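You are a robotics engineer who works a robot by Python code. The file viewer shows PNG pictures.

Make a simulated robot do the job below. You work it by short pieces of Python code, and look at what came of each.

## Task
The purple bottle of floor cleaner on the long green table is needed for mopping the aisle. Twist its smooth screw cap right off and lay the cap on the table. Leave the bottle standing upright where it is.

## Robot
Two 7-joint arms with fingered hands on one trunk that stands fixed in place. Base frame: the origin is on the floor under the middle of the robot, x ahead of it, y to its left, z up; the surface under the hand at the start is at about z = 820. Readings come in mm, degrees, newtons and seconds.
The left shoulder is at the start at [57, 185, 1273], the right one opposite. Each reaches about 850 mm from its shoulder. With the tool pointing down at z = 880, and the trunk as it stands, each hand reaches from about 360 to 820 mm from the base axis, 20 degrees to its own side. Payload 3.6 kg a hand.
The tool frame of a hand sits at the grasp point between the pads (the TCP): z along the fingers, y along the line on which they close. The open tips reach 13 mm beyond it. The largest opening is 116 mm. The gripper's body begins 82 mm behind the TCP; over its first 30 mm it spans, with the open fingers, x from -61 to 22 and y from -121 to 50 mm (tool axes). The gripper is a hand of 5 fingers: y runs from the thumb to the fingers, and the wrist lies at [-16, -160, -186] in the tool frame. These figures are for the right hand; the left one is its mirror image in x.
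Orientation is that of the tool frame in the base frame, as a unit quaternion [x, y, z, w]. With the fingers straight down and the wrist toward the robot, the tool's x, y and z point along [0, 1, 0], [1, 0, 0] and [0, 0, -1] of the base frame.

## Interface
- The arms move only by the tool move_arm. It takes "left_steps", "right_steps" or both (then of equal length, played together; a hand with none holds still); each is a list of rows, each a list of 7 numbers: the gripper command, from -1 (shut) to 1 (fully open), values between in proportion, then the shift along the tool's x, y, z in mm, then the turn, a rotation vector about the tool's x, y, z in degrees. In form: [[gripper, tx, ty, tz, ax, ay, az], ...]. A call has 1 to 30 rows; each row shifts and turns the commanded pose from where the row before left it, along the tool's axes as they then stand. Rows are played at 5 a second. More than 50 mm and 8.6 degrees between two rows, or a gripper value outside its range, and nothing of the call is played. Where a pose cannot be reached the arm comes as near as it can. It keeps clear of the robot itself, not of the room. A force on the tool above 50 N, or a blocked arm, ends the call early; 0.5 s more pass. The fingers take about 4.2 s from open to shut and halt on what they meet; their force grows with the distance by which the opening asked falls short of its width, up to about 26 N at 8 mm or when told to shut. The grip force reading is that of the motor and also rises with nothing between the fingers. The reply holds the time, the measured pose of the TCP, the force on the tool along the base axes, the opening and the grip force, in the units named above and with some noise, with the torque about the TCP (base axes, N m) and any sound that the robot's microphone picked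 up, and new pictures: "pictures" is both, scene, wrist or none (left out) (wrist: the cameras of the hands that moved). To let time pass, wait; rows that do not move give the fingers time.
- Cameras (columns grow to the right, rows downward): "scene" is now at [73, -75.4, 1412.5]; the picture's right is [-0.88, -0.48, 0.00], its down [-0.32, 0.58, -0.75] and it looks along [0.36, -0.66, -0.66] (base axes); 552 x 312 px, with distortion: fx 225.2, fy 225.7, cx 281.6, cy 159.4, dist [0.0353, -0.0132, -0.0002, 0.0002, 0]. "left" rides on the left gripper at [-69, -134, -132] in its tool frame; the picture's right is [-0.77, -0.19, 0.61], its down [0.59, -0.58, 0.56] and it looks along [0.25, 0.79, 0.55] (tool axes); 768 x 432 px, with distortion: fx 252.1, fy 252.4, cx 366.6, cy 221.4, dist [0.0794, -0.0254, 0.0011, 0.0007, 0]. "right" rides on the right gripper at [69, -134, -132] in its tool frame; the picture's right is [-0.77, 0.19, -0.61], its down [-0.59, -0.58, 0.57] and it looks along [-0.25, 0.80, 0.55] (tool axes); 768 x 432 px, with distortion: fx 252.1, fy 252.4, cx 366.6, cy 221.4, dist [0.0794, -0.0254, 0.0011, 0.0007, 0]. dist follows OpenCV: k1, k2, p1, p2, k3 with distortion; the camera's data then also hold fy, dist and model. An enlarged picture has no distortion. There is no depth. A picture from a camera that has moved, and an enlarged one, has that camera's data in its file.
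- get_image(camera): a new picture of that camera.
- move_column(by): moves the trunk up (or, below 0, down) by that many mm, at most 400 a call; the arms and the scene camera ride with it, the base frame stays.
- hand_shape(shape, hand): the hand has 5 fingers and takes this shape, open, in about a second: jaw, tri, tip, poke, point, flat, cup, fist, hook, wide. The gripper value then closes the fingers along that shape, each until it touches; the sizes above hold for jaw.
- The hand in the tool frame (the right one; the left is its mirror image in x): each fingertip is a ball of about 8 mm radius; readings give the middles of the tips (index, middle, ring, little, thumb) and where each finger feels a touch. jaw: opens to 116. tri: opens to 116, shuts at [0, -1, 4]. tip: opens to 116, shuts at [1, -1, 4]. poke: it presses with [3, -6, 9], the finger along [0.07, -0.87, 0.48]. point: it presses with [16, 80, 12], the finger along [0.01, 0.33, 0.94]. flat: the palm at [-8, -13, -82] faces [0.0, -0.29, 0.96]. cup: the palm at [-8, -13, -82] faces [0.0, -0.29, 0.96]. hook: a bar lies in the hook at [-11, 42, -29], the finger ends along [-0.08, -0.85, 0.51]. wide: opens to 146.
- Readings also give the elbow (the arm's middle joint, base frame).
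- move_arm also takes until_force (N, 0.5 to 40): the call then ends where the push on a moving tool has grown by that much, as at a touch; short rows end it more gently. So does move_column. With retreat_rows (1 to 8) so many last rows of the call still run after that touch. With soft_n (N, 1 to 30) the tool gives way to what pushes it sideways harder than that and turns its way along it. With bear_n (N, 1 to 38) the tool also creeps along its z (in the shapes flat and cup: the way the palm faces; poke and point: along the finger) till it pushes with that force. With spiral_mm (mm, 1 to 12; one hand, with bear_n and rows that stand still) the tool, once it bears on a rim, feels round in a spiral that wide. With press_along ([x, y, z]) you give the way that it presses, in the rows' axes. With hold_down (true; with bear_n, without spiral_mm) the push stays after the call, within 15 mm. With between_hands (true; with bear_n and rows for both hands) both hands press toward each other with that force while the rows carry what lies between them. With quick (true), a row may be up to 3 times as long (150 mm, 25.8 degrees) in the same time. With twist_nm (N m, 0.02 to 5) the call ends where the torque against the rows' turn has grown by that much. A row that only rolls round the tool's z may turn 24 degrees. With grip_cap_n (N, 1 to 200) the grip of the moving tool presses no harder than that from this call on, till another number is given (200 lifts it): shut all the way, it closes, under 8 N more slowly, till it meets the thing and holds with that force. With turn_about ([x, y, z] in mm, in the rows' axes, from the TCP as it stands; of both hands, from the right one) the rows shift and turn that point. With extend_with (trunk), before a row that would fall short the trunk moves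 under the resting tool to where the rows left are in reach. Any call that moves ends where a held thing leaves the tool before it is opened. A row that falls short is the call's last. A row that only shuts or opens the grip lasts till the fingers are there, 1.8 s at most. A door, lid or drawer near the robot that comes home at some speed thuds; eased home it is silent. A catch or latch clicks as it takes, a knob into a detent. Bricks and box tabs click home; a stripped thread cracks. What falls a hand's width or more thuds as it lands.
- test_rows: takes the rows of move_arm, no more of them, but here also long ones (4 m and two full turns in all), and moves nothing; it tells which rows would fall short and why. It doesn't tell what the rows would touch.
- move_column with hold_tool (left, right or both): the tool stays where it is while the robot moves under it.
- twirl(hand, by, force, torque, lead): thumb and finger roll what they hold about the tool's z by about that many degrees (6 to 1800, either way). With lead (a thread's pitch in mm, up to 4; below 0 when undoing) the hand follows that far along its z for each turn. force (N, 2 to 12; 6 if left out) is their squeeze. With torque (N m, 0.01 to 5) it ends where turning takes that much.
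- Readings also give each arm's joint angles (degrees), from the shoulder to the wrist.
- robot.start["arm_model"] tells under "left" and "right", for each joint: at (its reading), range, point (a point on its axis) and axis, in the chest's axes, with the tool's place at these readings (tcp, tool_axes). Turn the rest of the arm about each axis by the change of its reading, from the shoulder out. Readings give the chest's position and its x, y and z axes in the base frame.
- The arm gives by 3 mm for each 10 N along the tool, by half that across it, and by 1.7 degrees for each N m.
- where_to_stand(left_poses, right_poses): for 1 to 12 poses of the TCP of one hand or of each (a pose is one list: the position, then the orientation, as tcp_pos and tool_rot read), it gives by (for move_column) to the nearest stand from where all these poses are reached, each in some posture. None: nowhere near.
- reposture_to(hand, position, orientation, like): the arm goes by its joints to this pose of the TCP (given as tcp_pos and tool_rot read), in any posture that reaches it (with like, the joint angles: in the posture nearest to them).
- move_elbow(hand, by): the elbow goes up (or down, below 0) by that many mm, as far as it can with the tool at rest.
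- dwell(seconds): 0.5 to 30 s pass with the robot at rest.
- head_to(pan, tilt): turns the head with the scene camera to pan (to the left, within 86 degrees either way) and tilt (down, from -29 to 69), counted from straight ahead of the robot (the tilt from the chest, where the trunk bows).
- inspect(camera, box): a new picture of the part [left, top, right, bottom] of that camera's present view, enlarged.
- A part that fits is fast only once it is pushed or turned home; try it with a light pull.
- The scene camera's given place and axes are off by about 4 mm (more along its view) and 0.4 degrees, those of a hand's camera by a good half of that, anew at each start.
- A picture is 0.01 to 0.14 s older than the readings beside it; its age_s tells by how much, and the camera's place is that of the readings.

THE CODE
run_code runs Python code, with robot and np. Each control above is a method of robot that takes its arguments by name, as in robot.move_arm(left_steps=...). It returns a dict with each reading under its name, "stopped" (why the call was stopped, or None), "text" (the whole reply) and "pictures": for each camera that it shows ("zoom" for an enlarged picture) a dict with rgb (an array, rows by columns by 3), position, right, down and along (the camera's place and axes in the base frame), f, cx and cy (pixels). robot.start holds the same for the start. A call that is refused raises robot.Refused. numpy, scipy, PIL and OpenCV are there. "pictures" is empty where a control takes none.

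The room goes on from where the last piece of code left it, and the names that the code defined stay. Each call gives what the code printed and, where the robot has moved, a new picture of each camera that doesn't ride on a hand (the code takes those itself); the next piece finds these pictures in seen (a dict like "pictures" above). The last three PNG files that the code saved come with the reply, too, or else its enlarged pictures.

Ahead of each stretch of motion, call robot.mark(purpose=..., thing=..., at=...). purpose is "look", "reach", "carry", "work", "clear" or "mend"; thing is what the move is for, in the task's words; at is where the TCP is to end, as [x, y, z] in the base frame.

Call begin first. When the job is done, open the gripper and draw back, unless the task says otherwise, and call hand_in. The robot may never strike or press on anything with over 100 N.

Request:
begin()

```text
The code runs in /workdir/runs/start0.
clock: 0.0
left_tcp_pos: [589.2, -109.2, 1366.4]
left_tool_rot: [0.706, 0.708, -0.001, -0.001]
left_ft_force: [0.2, -0.4, 0.2]
left_ft_torque: [0.02, 0.0, 0.0]
left_finger_gap: 116.1
left_gripper_force: 0.0
left_shape: jaw
left_fingertips: [[-8.8, 66.8, 4.9], [10.0, 65.8, 5.6], [27.8, 66.1, 0.2], [43.9, 66.7, -19.8], [0.0, -66.8, 4.0]]
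left_joint angles: [107.8, 10.8, -27.3, 63.1, 30.5, -109.4, 47.6]
left_elbow: [346.8, 102.6, 1360.1]
right_tcp_pos: [360.4, -496.6, 1203.1]
right_tool_rot: [0.707, 0.707, 0.0, 0.0]
right_ft_force: [0.2, 0.1, 0.3]
right_ft_torque: [-0.03, -0.03, -0.01]
right_finger_gap: 115.5
right_gripper_force: 0.0
right_shape: jaw
right_fingertips: [[9.1, 66.2, 4.7], [-9.3, 66.0, 5.0], [-29.0, 66.9, 0.0], [-44.5, 65.6, -20.1], [-0.1, -66.9, 3.8]]
right_joint angles: [-18.8, 73.3, 63.4, 111.2, 86.9, -85.7, 3.0]
right_elbow: [-10.1, -498.1, 1194.2]
trunk travel left (down, up): [-442.0, 320.0]
chest position: [16.2, 0.2, 1249.3]
chest axes: [[0.9985, 0.0, -0.0548], [0.0, 1.0, 0.0005], [0.0548, -0.0005, 0.9985]]
head pan, tilt: [-61.5, 41.3]
at 0 s; pictures: scene
```

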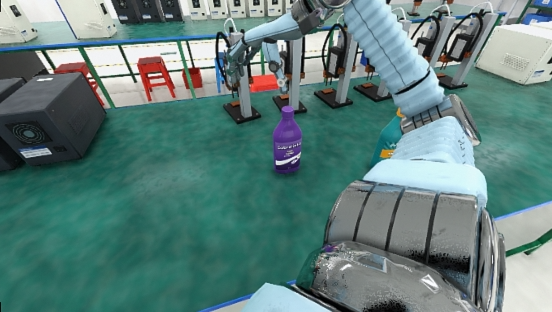

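```python
from PIL import Image
import json
s=robot.start
print(s.keys())
print(s['arm_model'])
P={}
for c in ['scene','left','right']:
    r=robot.get_image(camera=c)
    p=r['pictures'][c]; P[c]=p
    print(c,{k:v for k,v in p.items() if k!='rgb'})
    im=Image.fromarray(p['rgb']); im=im.resize((im.width*2,im.height*2),Image.LANCZOS); im.save(f'{c}.png')
```

```text
dict_keys(['stopped', 'text', 'clock', 'left_tcp_pos', 'left_tool_rot', 'left_ft_force', 'left_ft_torque', 'left_finger_gap', 'left_gripper_force', 'left_shape', 'left_fingertips', 'left_joint angles', 'left_elbow', 'right_tcp_pos', 'right_tool_rot', 'right_ft_force', 'right_ft_torque', 'right_finger_gap', 'right_gripper_force', 'right_shape', 'right_fingertips', 'right_joint angles', 'right_elbow', 'trunk travel left (down, up)', 'chest position', 'chest axes', 'head pan, tilt', 'pictures', 'arm_model'])
{'left': {'at': [107.8, 10.79, -27.32, 63.1, 30.55, -109.37, 47.59], 'range': [[-66.0, 170.0], [-23.0, 147.0], [-147.0, 147.0], [2.0, 144.0], [-164.0, 164.0], [-115.0, 115.0], [-172.0, 172.0]], 'point': [[19.7, 125.2, 0.1], [38.8, 185.5, 25.1], [127.4, 167.1, 49.2], [324.7, 104.4, 124.7], [366.6, 44.2, 187.6], [394.4, -92.1, 325.5], [437.2, -92.1, 290.9]], 'axis': [[0.0, -0.9555, -0.2951], [-0.306, -0.2809, 0.9096], [-0.9461, 0.1961, -0.2577], [0.0462, -0.7058, -0.7069], [-0.1422, 0.6958, -0.704], [-0.4628, -0.6755, -0.5741], [-0.7783, -0.0004, 0.6279]], 'slides': [False, False, False, False, False, False, False], 'tcp': [564.4, -108.2, 148.1], 'tool_axes': [[-0.0012, 1.0, -0.0008], [0.9985, 0.0012, 0.0542], [0.0542, -0.0007, -0.9985]]}, 'right': {'at': [-18.79, 73.25, 63.39, 111.19, 86.92, -85.72, 2.98], 'range': [[-66.0, 170.0], [-23.0, 147.0], [-147.0, 147.0], [2.0, 144.0], [-164.0, 164.0], [-115.0, 115.0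], [-172.0, 172.0]], 'point': [[19.7, -124.0, 0.2], [13.2, -191.7, 1.2], [-3.6, -280.5, -23.0], [-23.6, -496.8, -59.8], [41.5, -521.1, 7.4], [175.2, -510.8, 150.1], [218.0, -510.9, 115.6]], 'axis': [[-0.0001, -0.9552, 0.296], [-0.9468, 0.0954, 0.3074], [-0.1798, -0.9489, -0.2593], [-0.7269, -0.0495, 0.685], [0.683, 0.0524, 0.7286], [0.0327, -0.9986, 0.0411], [0.7787, -0.0003, -0.6274]], 'slides': [False, False, False, False, False, False, False], 'tcp': [345.3, -494.7, -27.2], 'tool_axes': [[0.0, 1.0, -0.0006], [0.9985, 0.0001, 0.0548], [0.0548, -0.0006, -0.9985]]}}
scene {'position': array([  73. ,  -75.4, 1412.5]), 'right': array([-0.879 , -0.4769,  0.    ]), 'down': array([-0.315 ,  0.5805, -0.7509]), 'along': array([ 0.3581, -0.66  , -0.6605]), 'f': 225.2, 'cx': 281.6, 'cy': 159.4, 'fy': 225.7, 'dist': array([ 0.0353, -0.0132, -0.0002,  0.0002,  0.    ]), 'model': 'radial', 'age_s': 0.091}
left {'position': array([ 454.1, -180.2, 1497.4]), 'right': array([-0.1859, -0.7686, -0.6121]), 'down': array([-0.5778,  0.5894, -0.5646]), 'along': array([ 0.7948,  0.2487, -0.5537]), 'f': 252.1, 'cx': 366.6, 'cy': 221.4, 'fy': 252.4, 'dist': array([ 0.0794, -0.0254,  0.0011,  0.0007,  0.    ]), 'model': 'radial', 'age_s': 0.088}
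right {'position': array([ 225.4, -426.2, 1334.1]), 'right': array([ 0.1872, -0.7691,  0.6111]), 'down': array([-0.5763, -0.5897, -0.5657]), 'along': array([ 0.7954, -0.2463, -0.5536]), 'f': 252.1, 'cx': 366.6, 'cy': 221.4, 'fy': 252.4, 'dist': array([ 0.0794, -0.0254,  0.0011,  0.0007,  0.    ]), 'model': 'radial', 'age_s': 0.11}
at 0 s; pictures: scene.png, left.png, right.png
```

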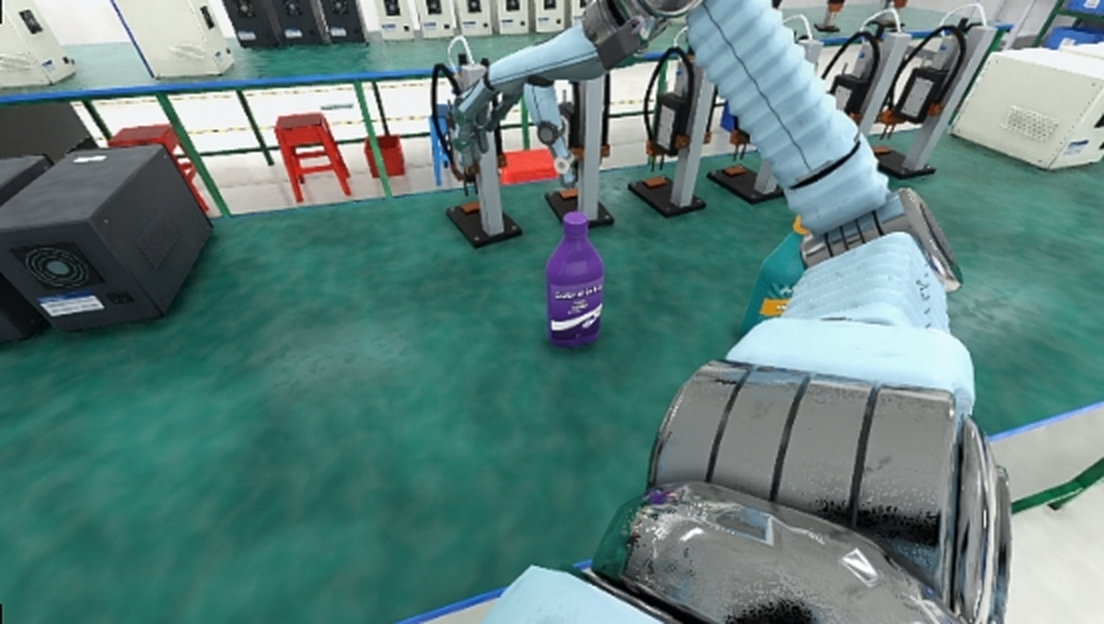

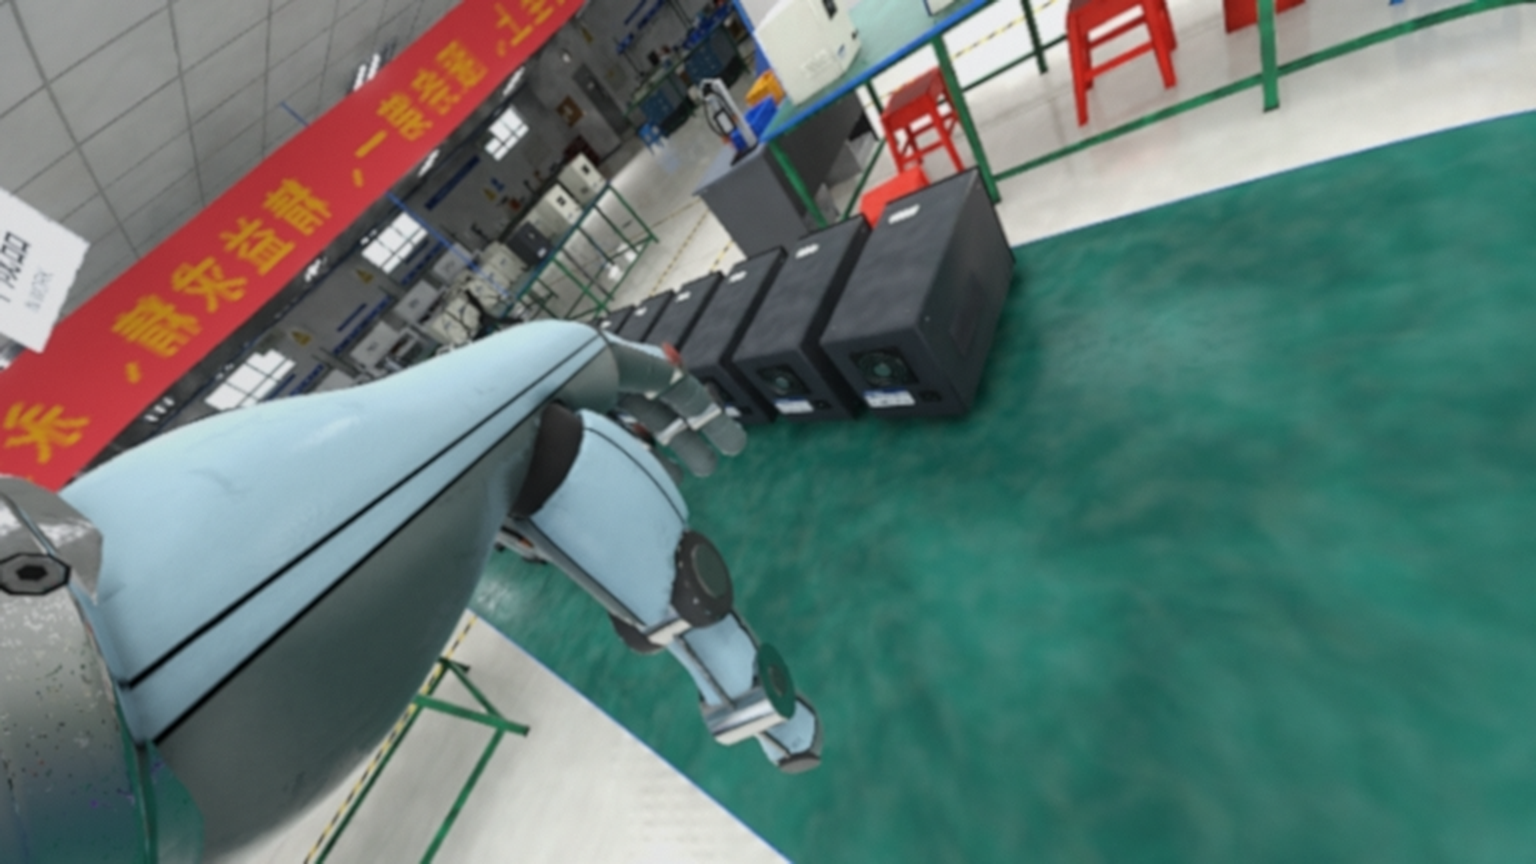

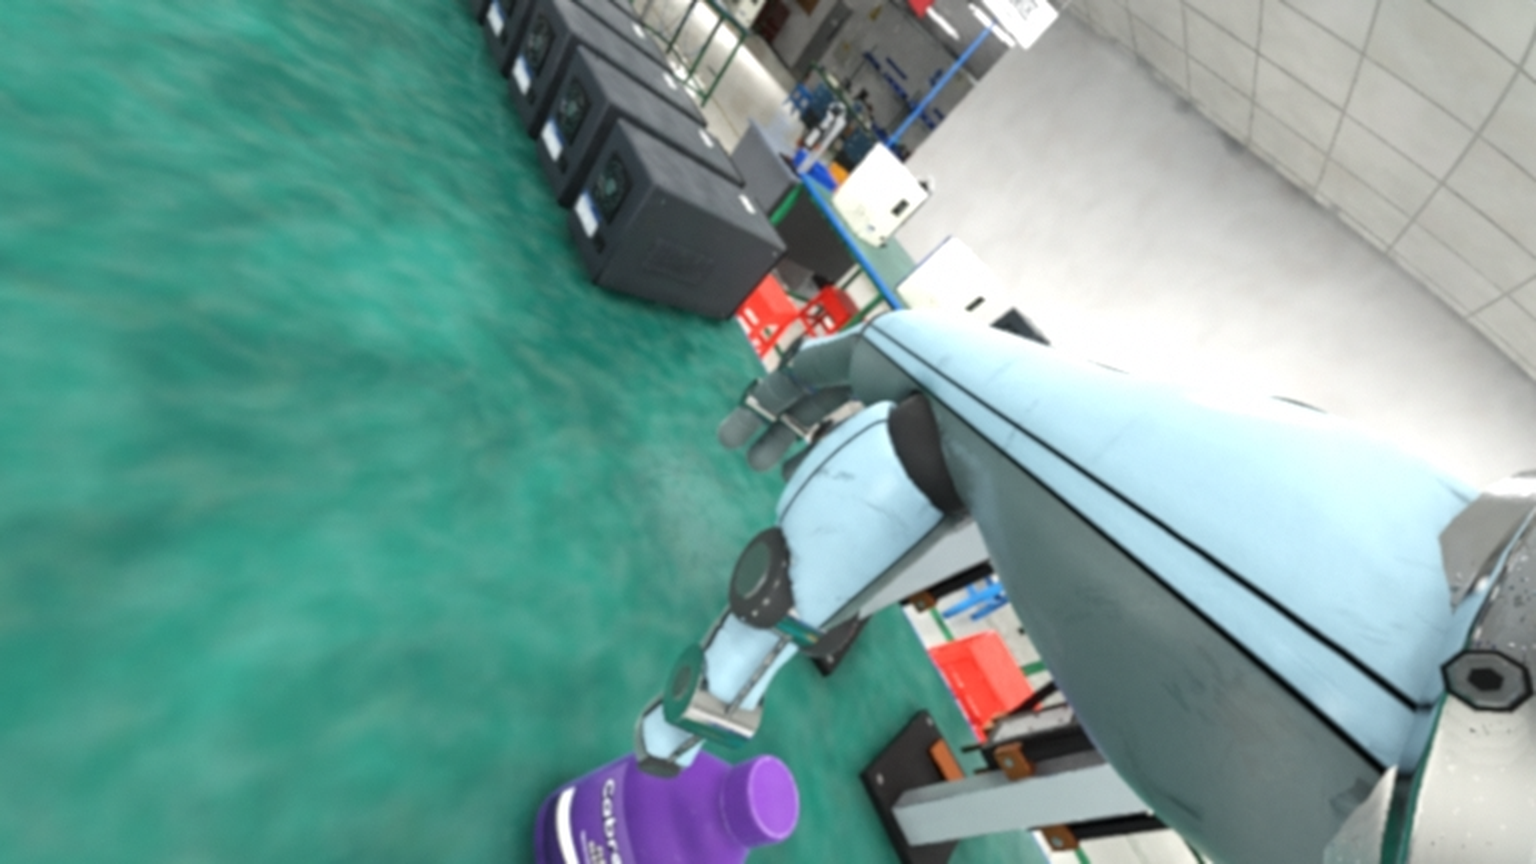

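```python
Z={}
r=robot.inspect(camera='scene',box=[248,98,328,182]); Z['s']=r['pictures']['zoom']
r=robot.inspect(camera='right',box=[255,345,415,432]); Z['r']=r['pictures']['zoom']
r=robot.inspect(camera='scene',box=[330,80,450,190]); Z['s2']=r['pictures']['zoom']
for k,p in Z.items():
    print(k,p['rgb'].shape,{a:v for a,v in p.items() if a!='rgb'})
    Image.fromarray(p['rgb']).save(f'z_{k}.png')
```

```text
s (315, 552, 3) {'position': array([  73. ,  -75.4, 1412.5]), 'right': array([-0.879 , -0.4769,  0.    ]), 'down': array([-0.315 ,  0.5805, -0.7509]), 'along': array([ 0.3581, -0.66  , -0.6605]), 'f': 847.3, 'cx': 252.0, 'cy': 229.8, 'age_s': 0.091}
r (435, 768, 3) {'position': array([ 225.4, -426.2, 1334.1]), 'right': array([ 0.1872, -0.7691,  0.6111]), 'down': array([-0.5763, -0.5897, -0.5657]), 'along': array([ 0.7954, -0.2463, -0.5536]), 'f': 1242.2, 'cx': 534.6, 'cy': -574.6, 'age_s': 0.11}
s2 (315, 552, 3) {'position': array([  73. ,  -75.4, 1412.5]), 'right': array([-0.879 , -0.4769,  0.    ]), 'down': array([-0.315 ,  0.5805, -0.7509]), 'along': array([ 0.3581, -0.66  , -0.6605]), 'f': 648.4, 'cx': -32.0, 'cy': 226.7, 'age_s': 0.091}
at 0 s; pictures: z_s.png, z_r.png, z_s2.png
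```

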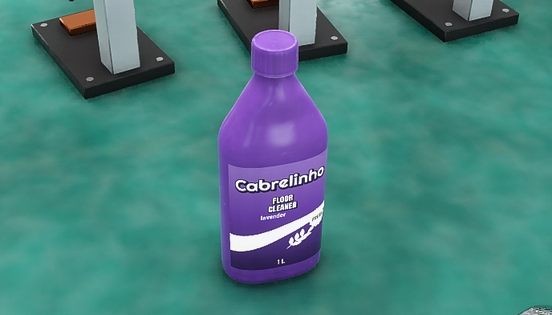

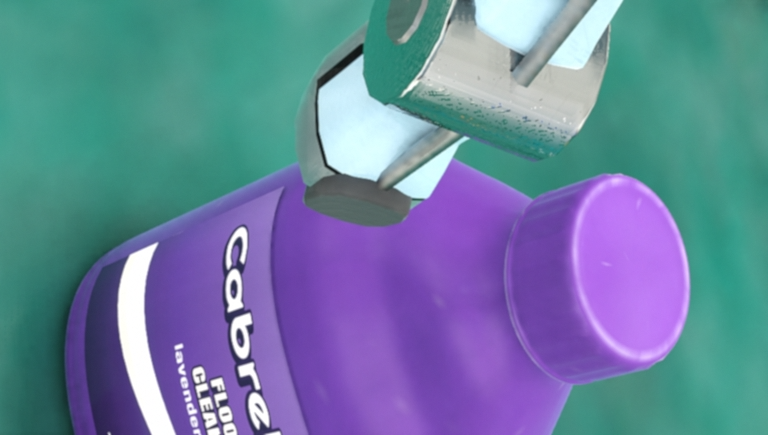

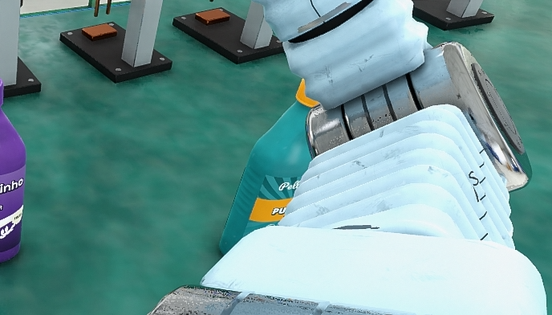

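```python
import cv2
from scipy.spatial.transform import Rotation as R
def ray(p,u,v):
    if 'dist' in p:
        K=np.array([[p['f'],0,p['cx']],[0,p.get('fy',p['f']),p['cy']],[0,0,1]])
        x,y=cv2.undistortPoints(np.array([[[u,v]]],float),K,np.array(p['dist']))[0,0]
    else:
        x=(u-p['cx'])/p['f']; y=(v-p['cy'])/p['f']
    d=p['right']*x+p['down']*y+p['along']
    return np.array(p['position']),d/np.linalg.norm(d)
def tri(*rs):
    A=np.zeros((3,3));b=np.zeros(3)
    for o,d in rs:
        M=np.eye(3)-np.outer(d,d);A+=M;b+=M@o
    X=np.linalg.solve(A,b)
    return X,[np.linalg.norm(np.cross(X-o,d)) for o,d in rs]
def onz(p,u,v,z):
    o,d=ray(p,u,v);return o+d*(z-o[2])/d[2]
def proj(p,X):
    X=np.atleast_2d(X)-p['position']
    c=np.stack([X@p['right'],X@p['down'],X@p['along']],1)
    if 'dist' in p:
        K=np.array([[p['f'],0,p['cx']],[0,p.get('fy',p['f']),p['cy']],[0,0,1]])
        return cv2.projectPoints(c,np.zeros(3),np.zeros(3),K,np.array(p['dist']))[0][:,0]
    return np.stack([p['f']*c[:,0]/c[:,2]+p['cx'],p['f']*c[:,1]/c[:,2]+p['cy']],1)
print(tri(ray(Z['s'],274.5,41),ray(Z['r'],631,268)))
for uv in [(224,272),(245,283),(275,281),(305,273),(320,260)]: print(uv,onz(Z['s'],*uv,820))
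print('teal',onz(Z['s2'],222,252,820))
r=robot.inspect(camera='scene',box=[262,102,314,142]); Z['a']=r['pictures']['zoom']
r=robot.inspect(camera='scene',box=[262,138,314,178]); Z['b']=r['pictures']['zoom']
for k in 'ab':
    p=Z[k];print(k,p['rgb'].shape,{a:v for a,v in p.items() if a!='rgb'})
    im=Image.fromarray(p['rgb']);im.resize((im.width*2,im.height*2),Image.LANCZOS).save(f'z_{k}.png')
# table edges
for uv in [(200,311),(295,281),(495,219),(551,202),(110,108),(220,96)]: print(uv,onz(P['scene'],*uv,820))
for uv in [(240,124),(260,117),(224,108),(306,110),(335,108),(353,102),(80,158),(107,113)]: print('obst',uv,onz(P['scene'],*uv,820))
```

```text
(array([ 353.55319858, -636.94667973, 1067.48788192]), [np.float64(2.6874711509573572), np.float64(2.6874711509573803)])
(224, 272) [ 388.36006326 -597.79960012  820.        ]
(245, 283) [ 362.35091566 -594.18954883  820.        ]
(275, 281) [ 337.57795669 -610.81571861  820.        ]
(305, 273) [ 316.39544576 -635.2124283   820.        ]
(320, 260) [ 311.22667648 -659.55385477  820.        ]
teal [  74.26714302 -783.31445496  820.        ]
a (315, 552, 3) {'position': array([  73. ,  -75.4, 1412.5]), 'right': array([-0.879 , -0.4769,  0.    ]), 'down': array([-0.315 ,  0.5805, -0.7509]), 'along': array([ 0.3581, -0.66  , -0.6605]), 'f': 1780.0, 'cx': 225.4, 'cy': 451.7, 'age_s': 0.091}
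b (315, 552, 3) {'position': array([  73. ,  -75.4, 1412.5]), 'right': array([-0.879 , -0.4769,  0.    ]), 'down': array([-0.315 ,  0.5805, -0.7509]), 'along': array([ 0.3581, -0.66  , -0.6605]), 'f': 1772.9, 'cx': 225.6, 'cy': 168.2, 'age_s': 0.091}
(200, 311) [ 310.27228576 -129.49278474  820.        ]
(295, 281) [ 150.0677642  -286.42144206  820.        ]
(495, 219) [-300.29945164 -735.40331119  820.        ]
(551, 202) [-465.83657496 -898.2998481   820.        ]
(110, 108) [1381.93310571 -595.78143049  820.        ]
(220, 96) [ 974.10331948 -985.7587889   820.        ]
obst (240, 124) [ 694.40836923 -798.80904082  820.        ]
obst (260, 117) [ 644.63457858 -899.96488638  820.        ]
obst (224, 108) [ 862.93493393 -885.45044233  820.        ]
obst (306, 110) [  469.02910173 -1075.79280929   820.        ]
obst (335, 108) [  341.27660862 -1168.54294149   820.        ]
obst (353, 102) [  275.25760492 -1280.38081898   820.        ]
obst (80, 158) [1095.61695339 -296.15092772  820.        ]
obst (107, 113) [1345.02194994 -557.04731455  820.        ]
at 0 s; pictures: z_a.png, z_b.png
```

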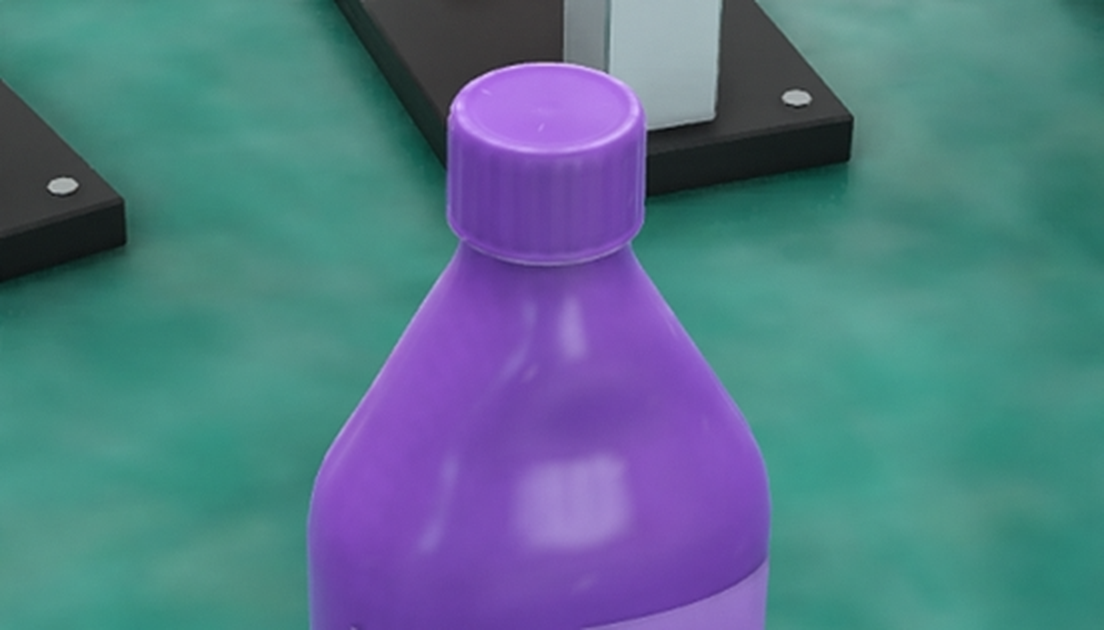

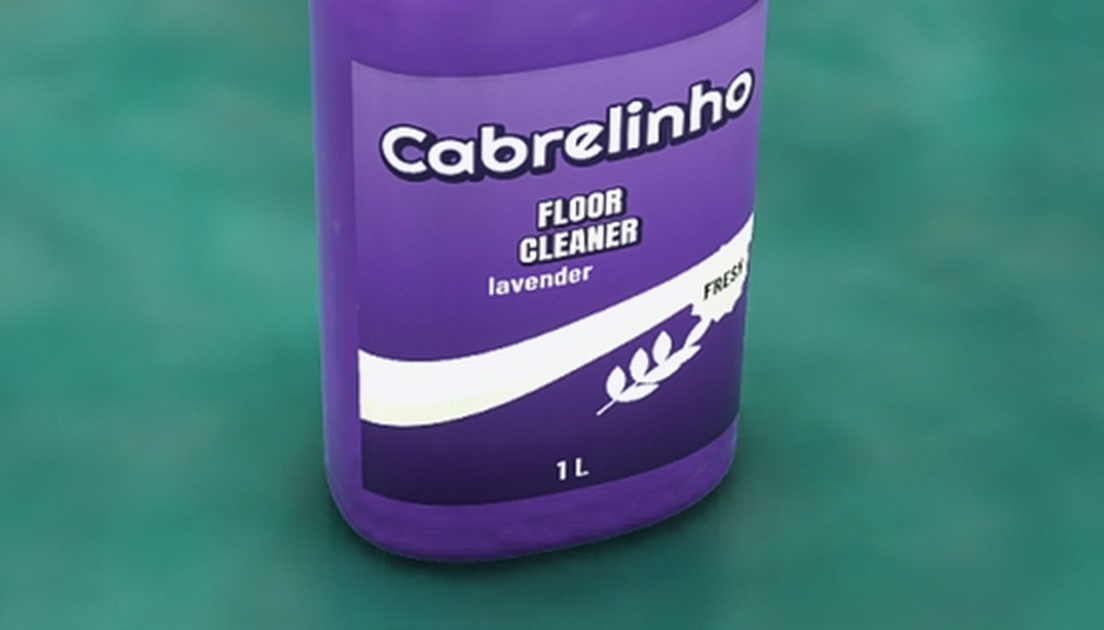

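```python
print(tri(ray(Z['a'],546/2,107/2),ray(Z['r'],631,268)))
pts=[(327,490),(340,522),(365,545),(400,558),(450,562),(520,557),(600,542),(670,520),(710,497),(732,470)]
B=np.array([onz(Z['b'],u/2,v/2,823) for u,v in pts]);print(B.round(1))
def frame(y,z):
    z=np.array(z,float);z/=np.linalg.norm(z);y=np.array(y,float);y-=z*(y@z);y/=np.linalg.norm(y)
    return R.from_matrix(np.stack([np.cross(y,z),y,z],1))
def pose(p,r): return [float(v) for v in p]+[float(v) for v in r.as_quat()]
# left hand side grasp: tool x vertical. index up => left tool -x up
for az in [-150,-130,-110,-90,-70,-50,-30]:
  a=np.radians(az); z=np.array([np.cos(a),np.sin(a),0])
  for sg in (1,-1):
    x=np.array([0,0,-sg]); y=np.cross(z,x)
    out=[]
    for back in (0,20,40):
        p=np.array([353,-637,930])-back*z
        w=robot.where_to_stand(left_poses=[pose(p,frame(y,z))])
        out.append(w.get('by'))
    print(az,sg,out)
print(w)
```

```text
(array([ 352.88161904, -635.84472952, 1068.88294183]), [np.float64(2.6721789202589687), np.float64(2.6721789202588293)])
[[ 392.2 -601.2  823. ]
 [ 384.  -593.2  823. ]
 [ 374.9 -589.3  823. ]
 [ 365.6 -589.4  823. ]
 [ 354.6 -593.8  823. ]
 [ 340.9 -603.2  823. ]
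 [ 326.7 -616.6  823. ]
 [ 315.4 -631.2  823. ]
 [ 310.4 -642.8  823. ]
 [ 309.7 -653.9  823. ]]
-150 1 [None, None, None]
-150 -1 [None, None, None]
-130 1 [None, None, None]
-130 -1 [None, None, None]
-110 1 [None, None, None]
-110 -1 [None, None, None]
-90 1 [None, None, None]
-90 -1 [None, None, None]
-70 1 [None, None, None]
-70 -1 [None, None, None]
-50 1 [None, None, None]
-50 -1 [None, None, None]
-30 1 [None, None, None]
-30 -1 [None, None, None]
{'stopped': None, 'text': 'by: None', 'by': None, 'pictures': {}}
at 0 s; pictures: scene
```

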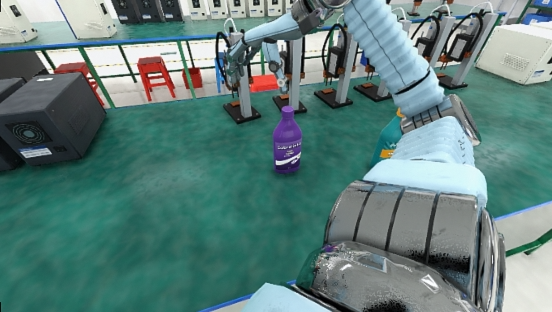

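```python
import time
from scipy.optimize import least_squares
AM=robot.start['arm_model']
CH_P=np.array(s['chest position']); CH_R=np.array(s['chest axes']).T
def fk(side,q,chp=None,chr_=None,pts=False):
    m=AM[side]; chp=CH_P if chp is None else chp; chr_=CH_R if chr_ is None else chr_
    Rm=np.eye(3);t=np.zeros(3);out=[]
    for i in range(7):
        p=np.array(m['point'][i]);a=np.array(m['axis'][i]);a=a/np.linalg.norm(a)
        out.append(chr_@(Rm@p+t)+chp)
        Ri=R.from_rotvec(a*np.radians(q[i]-m['at'][i])).as_matrix()
        t=t+Rm@(p-Ri@p);Rm=Rm@Ri
    pos=chr_@(Rm@np.array(m['tcp'])+t)+chp; rot=chr_@Rm@np.array(m['tool_axes']).T
    return (pos,rot,np.array(out)) if pts else (pos,rot)
print(fk('left',AM['left']['at'],pts=True)); print(fk('right',AM['right']['at'],pts=True))
t=time.time()
B0=np.array([353,-636,0.]); dirL=np.array([57,185,0.])-B0; dirL/=np.linalg.norm(dirL)
for name,z_,mk in [('top',1056,lambda a:frame([np.cos(a),np.sin(a),0],[0,0,-1])),('side',940,lambda a:frame(np.cross([np.cos(a),np.sin(a),0],[0,0,-1]),[np.cos(a),np.sin(a),0]))]:
  for az in [-130,-110,-90,-70,-50]:
    out=[]
    for d in (0,30,60,90,120,150,200,250):
        w=robot.where_to_stand(left_poses=[pose(B0+d*dirL+[0,0,z_],mk(np.radians(az)))])
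        out.append(w['by'])
    print(name,az,out,round(time.time()-t))
```

```text
(array([ 587.86928, -108.07405, 1366.19463]), array([[-1.2420400e-03,  9.9997241e-01, -5.9910000e-04],
       [ 1.0000004e+00,  1.1729000e-03, -2.0075000e-04],
       [-2.3304000e-04, -5.9850000e-04, -9.9997276e-01]]), array([[  35.87593,  125.39995, 1248.38289],
       [  56.31728,  185.68745, 1272.32886],
       [ 146.10506,  167.2754 , 1291.52823],
       [ 347.24651,  104.53765, 1356.07159],
       [ 392.53058,   44.3062 , 1416.55102],
       [ 427.8458 ,  -92.06275, 1552.65258],
       [ 468.68552,  -92.04545, 1515.75904]]))
(array([ 359.49149, -494.4864 , 1202.97101]), array([[-3.28800000e-05,  1.00000529e+00, -5.19573273e-19],
       [ 1.00000030e+00,  7.26000000e-05, -1.00750000e-04],
       [-9.91000000e-05,  5.00000000e-08, -1.00000559e+00]]), array([[  35.88141, -123.8001 , 1248.35814],
       [  29.44596, -191.5006 , 1249.67899],
       [  11.345  , -280.2885 , 1226.39153],
       [ -10.64164, -496.5701 , 1190.63458],
       [  58.04327, -520.9037 , 1254.15415],
       [ 199.36268, -510.67505, 1389.31849],
       [ 240.20788, -510.7578 , 1352.52475]]))
top -130 [None, None, None, None, None, None, None, None] 1
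top -110 [None, None, None, None, None, None, None, -100.0] 3
top -90 [None, None, None, None, None, None, 0.0, 0.0] 4
top -70 [None, None, None, None, None, None, None, 0.0] 5
top -50 [None, None, None, None, None, None, None, 100.0] 6
side -130 [None, None, None, None, -300.0, None, -300.0, -100.0] 8
side -110 [None, None, None, None, None, None, -100.0, -200.0] 9
side -90 [None, None, None, None, None, None, None, None] 10
side -70 [None, None, None, None, None, None, None, None] 12
side -50 [None, None, None, None, None, None, None, None] 13
at 0 s; pictures: scene
```

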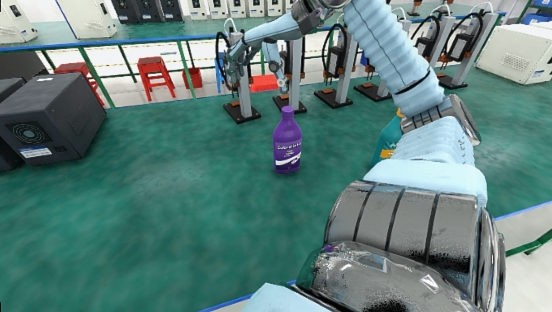

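```python
# fit superellipse to base outline with centre near the cap axis
def se_res(v):
    cx,cy,th,a,b,n=v
    d=B[:,:2]-[cx,cy]; u=d@[np.cos(th),np.sin(th)]; w=d@[-np.sin(th),np.cos(th)]
    f=(np.abs(u/a)**n+np.abs(w/b)**n)**(1/n)
    return np.r_[(f-1)*np.hypot(u,w),(cx-353)*.5,(cy+636)*.5]
v=least_squares(se_res,[353,-636,0.78,52,30,2.8]).x; print(v.round(2),np.degrees(v[2]),se_res(v).round(1))
SE=v
lo={k:np.array(AM[k]['range'])[:,0] for k in AM}; hi={k:np.array(AM[k]['range'])[:,1] for k in AM}
rng=np.random.default_rng(0)
def reach_pt(side,ptool,target,dz,marg=3):
    best=None
    for k in range(6):
        q0=np.clip(np.array(AM[side]['at'])+rng.normal(0,30,7),lo[side]+marg+1,hi[side]-marg-1)
        def f(q):
            p,r=fk(side,q,CH_P+[0,0,dz]);return p+r@ptool-target
        o=least_squares(f,q0,bounds=(lo[side]+marg,hi[side]-marg),max_nfev=60)
        if best is None or o.cost<best.cost-1e-3:best=o
    return np.linalg.norm(best.fun).round(),best.x.round()
for dz in (0,-100,-200,-300):
    print(dz,'tcp',reach_pt('left',np.zeros(3),np.array([375,-612,960]),dz))
    print(dz,'jawtip',reach_pt('left',np.array([0,66,5]),np.array([350,-586,960]),dz))
    print(dz,'flat',reach_pt('left',np.array([10,128,-40]),np.array([350,-586,960]),dz))
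```

```text
[ 354.28 -634.43    0.79   50.6    32.04    2.53] 45.337642477861124 [-0.2  0.2  0.3  0.2 -0.4 -0.2  0.2  0.2 -0.  -0.4  0.6  0.8]
0 tcp (np.float64(110.0), array([ 84., -20., -90.,  49., -23.,   3., -11.]))
0 jawtip (np.float64(32.0), array([  82.,  -20.,  -90.,   51.,  -10.,   -2., -103.]))
0 flat (np.float64(6.0), array([ 82., -20., -90.,  51.,  33., -20.,  16.]))
-100 tcp (np.float64(81.0), array([ 99., -20., -90.,  49., -33.,   3.,  -4.]))
-100 jawtip (np.float64(2.0), array([ 98., -20., -90.,  51., 150.,   3., 116.]))
-100 flat (np.float64(0.0), array([ 92., -19., -85.,  68.,  19., -47.,  42.]))
-200 tcp (np.float64(56.0), array([114., -20., -90.,  47., -46.,   2.,  10.]))
-200 jawtip (np.float64(0.0), array([102., -14., -79.,  59.,  23., -14.,  57.]))
-200 flat (np.float64(0.0), array([113., -19., -58.,  40., 117., -45.,  78.]))
-300 tcp (np.float64(38.0), array([126., -20., -90.,  42.,  -9.,   2., -21.]))
-300 jawtip (np.float64(0.0), array([120.,  -8., -85.,  60.,  26.,  -2., 169.]))
-300 flat (np.float64(0.0), array([121.,  -3., -91.,  61.,  27.,  -4.,  28.]))
at 0 s; pictures: none, as the robot has not moved
```

```python
def ik(side,p,r,dz=0,q0=None,marg=3,n=6,chp=None,chr_=None):
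    best=None;Rm=r.as_matrix()
    chp=CH_P+[0,0,dz] if chp is None else chp
    qs=np.array(AM[side]['at']) if q0 is None else np.array(q0)
    for k in range(n):
        qq=np.clip(qs+(rng.normal(0,35,7) if k else 0),lo[side]+marg+1,hi[side]-marg-1)
        def f(q):
            a,b=fk(side,q,chp,chr_);return np.r_[a-p,np.degrees(R.from_matrix(b@Rm.T).as_rotvec())*3,(q-qs)*0.004]
        o=least_squares(f,qq,bounds=(lo[side]+marg,hi[side]-marg),max_nfev=60)
        if best is None or o.cost<best.cost-1e-3:best=o
        if np.linalg.norm(best.fun[:6])<0.5:break
    return np.linalg.norm(best.fun[:6]).round(1),best.x.round()
# height where body's straight part ends
for uv in [(313,490),(769,485),(352,628)]:
    o,d=ray(Z['a'],uv[0]/2,uv[1]/2); t=((np.array([354,-635])-o[:2])@d[:2])/(d[:2]@d[:2]); print(uv,(o+t*d).round())
o,d=ray(Z['a'],546/2,264/2); t=((np.array([353,-636])-o[:2])@d[:2])/(d[:2]@d[:2])-19.5/np.linalg.norm(d[:2]); print('cap bottom',(o+t*d).round(1))
TIP=np.array([10,66,4.])
def lpose(az,c):
    a=np.radians(az); z=np.array([np.cos(a),np.sin(a),0]); r=frame(np.cross(z,[0,0,1]),z)
    return np.array(c)-r.apply(TIP),r
for az in (-25,-35,-45,-55):
    p,r=lpose(az,[351,-587,955])
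    print(az,p.round(),'stand',robot.where_to_stand(left_poses=[pose(p,r)])['by'])
    for dz in (-150,-200,-250): print('  ',dz,ik('left',p,r,dz,n=3))
def top(az): a=np.radians(az); return frame([np.cos(a),np.sin(a),0],[0,0,-1])
for dz in (-200,):
  for az in range(-180,100,20):
    e,q=ik('right',np.array([353,-636,1056]),top(az),dz,n=2); print(dz,az,e,q,fk('right',q,CH_P+[0,0,dz],pts=True)[2][3].round())
```

```text
(313, 490) [ 396. -610.  981.]
(769, 485) [ 310. -653.  984.]
(352, 628) [ 390. -614.  943.]
cap bottom [ 346.  -617.7 1045.7]
-25 [ 375. -525.  945.] stand None
   -150 (np.float64(6.9), array([ 92., -20., -90.,  59., -36., -28.,  37.]))
   -200 (np.float64(0.0), array([102., -18., -89.,  62., -26., -31.,  36.]))
   -250 (np.float64(0.0), array([106., -15., -84.,  65., -16., -30.,  27.]))
-35 [ 386. -531.  945.] stand -200.0
   -150 (np.float64(2.1), array([ 92., -20., -90.,  50., -75., -18.,  76.]))
   -200 (np.float64(0.0), array([ 83., -20., -69.,  55., -25.,  -5.,   3.]))
   -250 (np.float64(0.0), array([ 94., -16., -72.,  58., -20.,  -8.,  11.]))
-45 [ 395. -538.  945.] stand None
   -150 (np.float64(12.5), array([ 93., -20., -90.,  41.,  52.,  21., -51.]))
   -200 (np.float64(0.4), array([ 99., -20., -89.,  39.,  51.,  22., -43.]))
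   -250 (np.float64(0.0), array([ 94., -18., -67.,  44.,  -8.,  14.,  -4.]))
-55 [ 403. -546.  945.] stand None
   -150 (np.float64(33.0), array([ 94., -20., -90.,  35.,  32.,  28., -31.]))
   -200 (np.float64(22.7), array([100., -20., -90.,  33.,  34.,  31., -26.]))
   -250 (np.float64(15.0), array([106., -20., -90.,  30.,  34.,  33., -19.]))
-200 -180 64.5 [ -51.  144.   17.   38.  120. -112.  136.] [ 198. -394. 1215.]
-200 -160 34.4 [ -54.  144.   26.   39.  106. -112.  121.] [ 204. -393. 1209.]
-200 -140 0.1 [ -57.  144.   36.   39.   94. -112.  106.] [ 209. -391. 1204.]
-200 -120 0.0 [ -46.  127.   49.   67.   74. -112.  104.] [ 134. -441. 1204.]
-200 -100 0.0 [ -35.  115.   49.   85.   63. -108.   92.] [  84. -471. 1180.]
-200 -80 0.0 [ -24.  101.   51.   95.   55. -104.   72.] [  44. -495. 1125.]
-200 -60 0.0 [-21.  90.  58.  99.  55. -98.  50.] [  20. -504. 1074.]
-200 -40 0.0 [-21.  85.  65.  96.  64. -90.  27.] [   7. -504. 1052.]
-200 -20 0.0 [-19.  84.  67.  86.  78. -86.   1.] [   8. -504. 1047.]
-200 0 0.0 [-12.  87.  62.  70.  92. -90. -25.] [  28. -505. 1058.]
-200 20 0.0 [   9.   94.   41.   46.  102. -100.  -52.] [  71. -500. 1091.]
-200 40 10.9 [  91.   97.  -81.   11.  139. -111.  -88.] [ 145. -472. 1157.]
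-200 60 49.2 [ -63.  120.   51.   20.  161. -107. -101.] [ 114. -467. 1167.]
-200 80 75.0 [ -63.  123.   46.   20.  161. -112. -118.] [ 128. -461. 1169.]
at 0 s; pictures: scene
```

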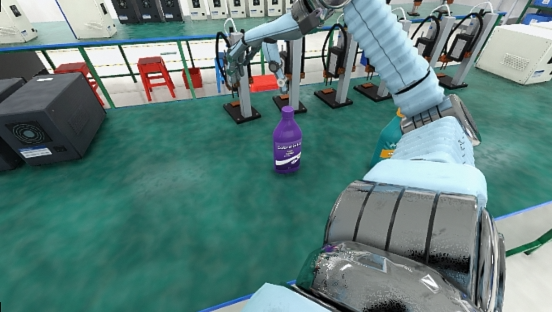

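```python
def lpose2(az,c,roll=0,pitch=0):
    a=np.radians(az); z=np.array([np.cos(a),np.sin(a),0]); r=frame(np.cross(z,[0,0,1]),z)
    ax=r.apply([0,226,190.]);ax/=np.linalg.norm(ax); h=np.cross([0,0,1],ax)
    r=R.from_rotvec(h*np.radians(pitch))*R.from_rotvec(ax*np.radians(roll))*r
    return np.array(c)-r.apply(TIP),r
for roll in (0,-20,-90,-180):
 for pitch in (0,12):
  for az in (-15,-25,-35):
    out=[]
    for yy in (-560,-587,-600,-615):
        p,r=lpose2(az,[351,yy,955],roll,pitch)
        out.append(robot.where_to_stand(left_poses=[pose(p,r)])['by'])
    print(roll,pitch,az,out,r.apply([0,0,1]).round(2))
def rel_row(p0,r0,p1,r1,g):
    return [float(g)]+[float(v) for v in r0.inv().apply(np.array(p1)-p0)]+[float(v) for v in np.degrees((r0.inv()*r1).as_rotvec())]
pL=np.array(s['left_tcp_pos']);rL=R.from_quat(s['left_tool_rot'])
p,r=lpose2(-30,[351,-587,1155])
print(robot.test_rows(left_steps=[rel_row(pL,rL,p,r,1)])['text'])
p,r=lpose2(-30,[351,-587,1205])
print(robot.test_rows(left_steps=[rel_row(pL,rL,p,r,1)])['text'])
```

```text
0 0 -15 [None, None, None, None] [ 0.97 -0.26  0.  ]
0 0 -25 [-200.0, None, None, None] [ 0.91 -0.42  0.  ]
0 0 -35 [-200.0, -200.0, None, None] [ 0.82 -0.57  0.  ]
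0 12 -15 [None, None, None, None] [ 0.96 -0.25 -0.13]
0 12 -25 [-200.0, None, None, None] [ 0.9  -0.41 -0.13]
0 12 -35 [-200.0, None, None, None] [ 0.82 -0.56 -0.13]
-20 0 -15 [None, None, None, None] [ 0.92 -0.28 -0.26]
-20 0 -25 [-200.0, None, None, None] [ 0.86 -0.43 -0.26]
-20 0 -35 [-200.0, -200.0, None, None] [ 0.77 -0.58 -0.26]
-20 12 -15 [None, None, None, None] [ 0.9  -0.22 -0.39]
-20 12 -25 [-200.0, None, None, None] [ 0.84 -0.37 -0.39]
-20 12 -35 [-200.0, None, None, None] [ 0.77 -0.51 -0.39]
-90 0 -15 [None, None, None, None] [ 0.27 -0.58 -0.77]
-90 0 -25 [-200.0, None, None, None] [ 0.17 -0.62 -0.77]
-90 0 -35 [-200.0, -200.0, None, None] [ 0.06 -0.64 -0.77]
-90 12 -15 [None, None, None, None] [ 0.2  -0.43 -0.88]
-90 12 -25 [-200.0, None, None, None] [ 0.12 -0.45 -0.88]
-90 12 -35 [-200.0, None, None, None] [ 0.04 -0.47 -0.88]
-180 0 -15 [None, None, None, None] [-0.42 -0.91 -0.  ]
-180 0 -25 [None, None, None, None] [-0.57 -0.82 -0.  ]
-180 0 -35 [-300.0, None, None, None] [-0.71 -0.71 -0.  ]
-180 12 -15 [None, None, None, None] [-0.43 -0.89 -0.13]
-180 12 -25 [None, None, None, None] [-0.58 -0.81 -0.13]
-180 12 -35 [-100.0, None, None, None] [-0.71 -0.69 -0.13]
left hand would fall short: row 1 (row 1: the arm would meet the robot's body; short by 27.0 mm and 7.0 degrees; no clear posture reaches the last pose from here; it does with the tool turned by [5.0, 9.0, -11.0] degrees about the base axes; with extend_with the robot looks for a place from which the rows are in reach)
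left fingertips at the last pose, as now bent (base frame): [[351.0, -587.0, 1136.0], [351.0, -587.0, 1155.0], [346.0, -584.0, 1173.0], [329.0, -574.0, 1189.0], [417.0, -471.0, 1145.0]]
left hand would fall short: row 1 (row 1: the arm would meet the robot's body; short by 20.0 mm and 5.0 degrees; no clear posture reaches the last pose from here; it does with the tool turned by [-5.0, -9.0, -11.0] degrees about the base axes; with extend_with the robot looks for a place from which the rows are in reach)
left fingertips at the last pose, as now bent (base frame): [[351.0, -587.0, 1186.0], [351.0, -587.0, 1205.0], [346.0, -584.0, 1223.0], [329.0, -574.0, 1239.0], [416.0, -471.0, 1195.0]]
at 0 s; pictures: scene
```

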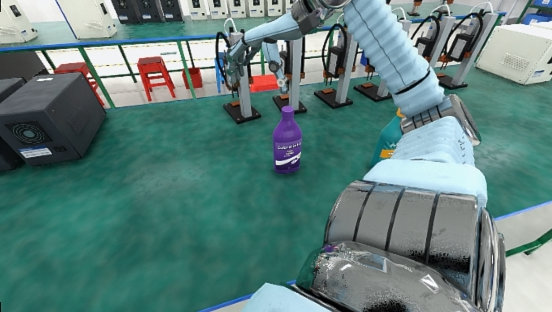

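```python
pR=np.array(s['right_tcp_pos']);rR=R.from_quat(s['right_tool_rot'])
CAP=np.array([353.,-636,1056])
for dz in (150,200,250,300):
  for yy in (-587,-610):
    p,r=lpose2(-35,[351,yy,955+dz])
    t=robot.test_rows(left_steps=[[1,0,0,0,0,0,0],rel_row(pL,rL,p,r,1)],right_steps=[rel_row(pR,rR,CAP+[0,0,dz],top(-60),1),[1,0,0,0,0,0,0]])
    print(dz,yy,[l for l in t['text'].split('\n') if 'fingertips' not in l])
print(t.keys())
```

```text
150 -587 ["left hand would fall short: row 2 (row 2: the arm would meet the robot's body; short by 20.0 mm and 5.0 degrees; the last pose is in reach with the trunk moved by -50.0 mm; with extend_with the robot looks for a place from which the rows are in reach)"]
150 -610 ["left hand would fall short: row 2 (row 2: the arm would meet the robot's body; short by 55.0 mm and 14.0 degrees; no clear posture reaches the last pose from here; with extend_with the robot looks for a place from which the rows are in reach)"]
200 -587 ["left hand would fall short: row 2 (row 2: the arm would meet the robot's body; short by 9.0 mm and 2.0 degrees; the last pose is in reach with the trunk moved by -50.0 mm; with extend_with the robot looks for a place from which the rows are in reach)"]
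200 -610 ["left hand would fall short: row 2 (row 2: the arm would meet the robot's body; short by 42.0 mm and 11.0 degrees; no clear posture reaches the last pose from here; with extend_with the robot looks for a place from which the rows are in reach)"]
250 -587 ["left hand would fall short: row 2 (row 2: the arm would meet the robot's body; short by 10.0 mm and 3.0 degrees; another posture of the arm reaches the last pose; with extend_with the robot looks for a place from which the rows are in reach)"]
250 -610 ["left hand would fall short: row 2 (row 2: the arm would meet the robot's body; short by 40.0 mm and 10.0 degrees; no clear posture reaches the last pose from here; with extend_with the robot looks for a place from which the rows are in reach)"]
300 -587 ["left hand would fall short: row 2 (row 2: the arm would meet the robot's body; short by 10.0 mm and 3.0 degrees; another posture of the arm reaches the last pose; with extend_with the robot looks for a place from which the rows are in reach)"]
300 -610 ["left hand would fall short: row 2 (row 2: the arm would meet the robot's body; short by 40.0 mm and 11.0 degrees; no clear posture reaches the last pose from here; with extend_with the robot looks for a place from which the rows are in reach)"]
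dict_keys(['stopped', 'text', 'left hand would fall short', 'left fingertips at the last pose, as now bent (base frame)', 'right fingertips at the last pose, as now bent (base frame)', 'pictures'])
at 0 s; pictures: scene
```

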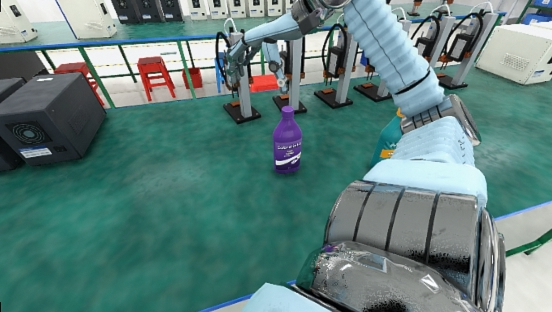

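```python
def show(r,keys=('clock','stopped','left_tcp_pos','left_ft_force','right_tcp_pos','right_ft_force','right_ft_torque','right_finger_gap','right_gripper_force')):
    print({k:r.get(k) for k in keys})
robot.mark(purpose='reach',thing='cap of the purple bottle',at=[353,-636,1061])
r=robot.hand_shape(shape='flat',hand='left'); print(r['left_fingertips'])
r=robot.hand_shape(shape='tri',hand='right'); print(r['right_fingertips'])
r=robot.move_column(by=-95); show(r)
if not r['stopped']:
    r=robot.move_column(by=-105,hold_tool='right')
print(r['text']); last=r
```

```text
[[-13.0, 114.5, -34.7], [12.2, 126.9, -29.4], [35.8, 114.3, -30.8], [59.2, 84.1, -41.0], [-51.2, 45.8, -59.0]]
[[10.0, 65.9, 5.0], [-9.3, 66.0, 5.0], [-26.5, -24.7, -46.2], [-37.3, -27.9, -51.5], [-0.1, -66.9, 3.8]]
{'clock': 3.7, 'stopped': None, 'left_tcp_pos': [588.4, -108.4, 1272.4], 'left_ft_force': [-0.3, 0.5, -0.3], 'right_tcp_pos': [359.7, -495.6, 1109.6], 'right_ft_force': [-0.7, 0.4, -0.1], 'right_ft_torque': [0.02, -0.02, -0.01], 'right_finger_gap': 116.1, 'right_gripper_force': 0.1}
clock: 6.0
left_tcp_pos: [588.3, -108.7, 1167.8]
left_tool_rot: [0.706, 0.708, -0.002, -0.001]
left_ft_force: [0.3, -0.4, 0.0]
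left_ft_torque: [0.01, -0.03, -0.01]
left_finger_gap: 0.1
left_gripper_force: 0.0
left_shape: flat
left_fingertips: [[-13.2, 115.1, -36.1], [12.1, 128.0, -30.3], [35.4, 115.4, -34.5], [60.5, 83.4, -41.3], [-41.3, 50.9, -62.2]]
left_joint angles: [119.3, 19.6, -36.1, 75.7, 43.7, -115.3, 59.3]
left_elbow: [400.2, 128.9, 1167.7]
right_tcp_pos: [359.5, -495.3, 1109.3]
right_tool_rot: [0.707, 0.707, 0.0, 0.0]
right_ft_force: [-0.2, -0.3, 0.2]
right_ft_torque: [0.01, -0.01, -0.02]
right_finger_gap: 116.1
right_gripper_force: 0.0
right_shape: tri
right_fingertips: [[10.0, 65.9, 5.0], [-9.3, 66.0, 5.0], [-25.8, -25.7, -51.4], [-36.1, -29.1, -60.1], [-0.1, -66.9, 3.8]]
right_joint angles: [-6.8, 82.5, 83.4, 102.4, 92.5, -105.8, 4.8]
right_elbow: [73.2, -503.4, 1034.6]
trunk travel left (down, up): [-242.0, 520.0]
chest position: [67.2, -1.2, 1048.9]
chest axes: [[0.9747, 0.0001, -0.2237], [0.0, 1.0, 0.0004], [0.2237, -0.0004, 0.9747]]
head pan, tilt: [-61.5, 41.3]
at 6 s; pictures: scene
```

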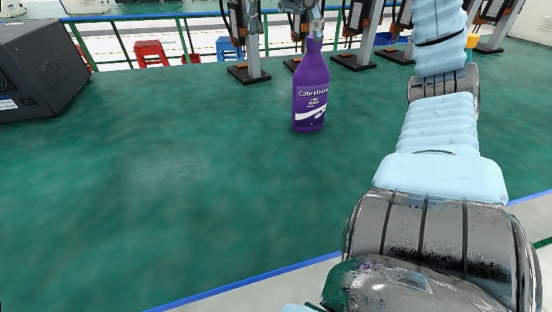

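```python
def zoom(cam,X,hw,hh=None,name=None,up=1):
    p=robot.get_image(camera=cam)['pictures'][cam]; hh=hh or hw*0.57
    u,v=proj(p,X)[0]; H,W=p['rgb'].shape[:2]
    box=[max(0,int(u-hw)),max(0,int(v-hh)),min(W,int(u+hw)),min(H,int(v+hh))]
    z=robot.inspect(camera=cam,box=box)['pictures']['zoom']
    if name:
        im=Image.fromarray(z['rgb']);im.resize((im.width*up,im.height*up),Image.LANCZOS).save(name)
    return z
Z['c']=zoom('scene',[353,-636,1040],35,name='a.png',up=2)
Z['d']=zoom('scene',[353,-636,870],50,name='b.png',up=2)
for k in 'cd':print({a:v for a,v in Z[k].items() if a!='rgb'})
p=robot.get_image(camera='right')['pictures']['right'];Image.fromarray(p['rgb']).save('c.png'); print(proj(p,[353,-636,1069]))
def cur(r,side): return np.array(r[side+'_tcp_pos']),R.from_quat(r[side+'_tool_rot'])
TIP=np.array([12,128,-30.5])
def lflat(az,c,roll=0,pitch=0):
    # az: azimuth of the wrist->fingertip line; thumb down
    v=np.array([0,288,155.5]); a=np.radians(az)+np.arctan2(v[1],v[2])
    z=np.array([np.cos(a),np.sin(a),0]); r=frame(np.cross(z,[0,0,1]),z)
    ax=r.apply(v);ax/=np.linalg.norm(ax); h=np.cross([0,0,1],ax)
    r=R.from_rotvec(h*np.radians(pitch))*R.from_rotvec(ax*np.radians(roll))*r
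    return np.array(c)-r.apply(TIP),r
pL,rL=cur(last,'left');pR,rR=cur(last,'right')
for roll in (0,-90):
 for az in (-80,-90,-100):
  for yy in (-585,-605,-625):
    p,r=lflat(az,[355,yy,955],roll)
    t=robot.test_rows(left_steps=[[1,0,0,0,0,0,0],rel_row(pL,rL,p,r,1)],right_steps=[rel_row(pR,rR,CAP+[0,0,5],top(-80),1),[1,0,0,0,0,0,0]])
    print(roll,az,yy,[l[:190] for l in t['text'].split('\n') if 'fingertips' not in l])
```

```text
{'position': array([ 140.9,  -75.3, 1206.6]), 'right': array([-8.790e-01, -4.769e-01, -2.000e-04]), 'down': array([-0.3147,  0.5805, -0.751 ]), 'along': array([ 0.3583, -0.66  , -0.6603]), 'f': 1789.9, 'cx': 20.4, 'cy': 1016.8, 'age_s': 0.08}
{'position': array([ 140.9,  -75.3, 1206.6]), 'right': array([-8.790e-01, -4.769e-01, -2.000e-04]), 'down': array([-0.3147,  0.5805, -0.751 ]), 'along': array([ 0.3583, -0.66  , -0.6603]), 'f': 1248.2, 'cx': 130.4, 'cy': 420.9, 'age_s': 0.08}
[[450.87606572 375.60707304]]
0 -80 -585 ['every row is in reach']
0 -80 -605 ["left hand would fall short: row 2 (row 2: the arm would meet the robot's body; short by 48.0 mm and 13.0 degrees; another posture of the arm reaches the last pose; with extend_with the robot"]
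0 -80 -625 ["left hand would fall short: row 2 (row 2: the arm would meet the robot's body; short by 123.0 mm and 33.0 degrees; no clear posture reaches the last pose from here; it does with the tool tur"]
0 -90 -585 ['every row is in reach']
0 -90 -605 ["left hand would fall short: row 2 (row 2: the arm would meet the robot's body; short by 20.0 mm and 5.0 degrees; another posture of the arm reaches the last pose; with extend_with the robot "]
0 -90 -625 ["left hand would fall short: row 2 (row 2: the arm would meet the robot's body; short by 47.0 mm and 13.0 degrees; no clear posture reaches the last pose from here; with extend_with the robot"]
0 -100 -585 ['every row is in reach']
0 -100 -605 ['every row is in reach']
0 -100 -625 ["left hand would fall short: row 2 (row 2: the arm would meet the robot's body; short by 28.0 mm and 7.0 degrees; no clear posture reaches the last pose from here; with extend_with the robot "]
-90 -80 -585 ['every row is in reach']
-90 -80 -605 ['every row is in reach']
-90 -80 -625 ["left hand would fall short: row 2 (row 2: the arm would meet the robot's body; short by 23.0 mm and 3.0 degrees; no clear posture reaches the last pose from here; it does with the tool turne"]
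-90 -90 -585 ['every row is in reach']
-90 -90 -605 ['every row is in reach']
-90 -90 -625 ["left hand would fall short: row 2 (row 2: the arm would meet the robot's body; short by 12.0 mm and 2.0 degrees; no clear posture reaches the last pose from here; it does with the tool turne"]
-90 -100 -585 ['every row is in reach']
-90 -100 -605 ['every row is in reach']
-90 -100 -625 ["left hand would fall short: row 2 (row 2: the arm would meet the robot's body; short by 21.0 mm and 4.0 degrees; no clear posture reaches the last pose from here; with extend_with the robot "]
at 6 s; pictures: scene, a.png, b.png, c.png
```

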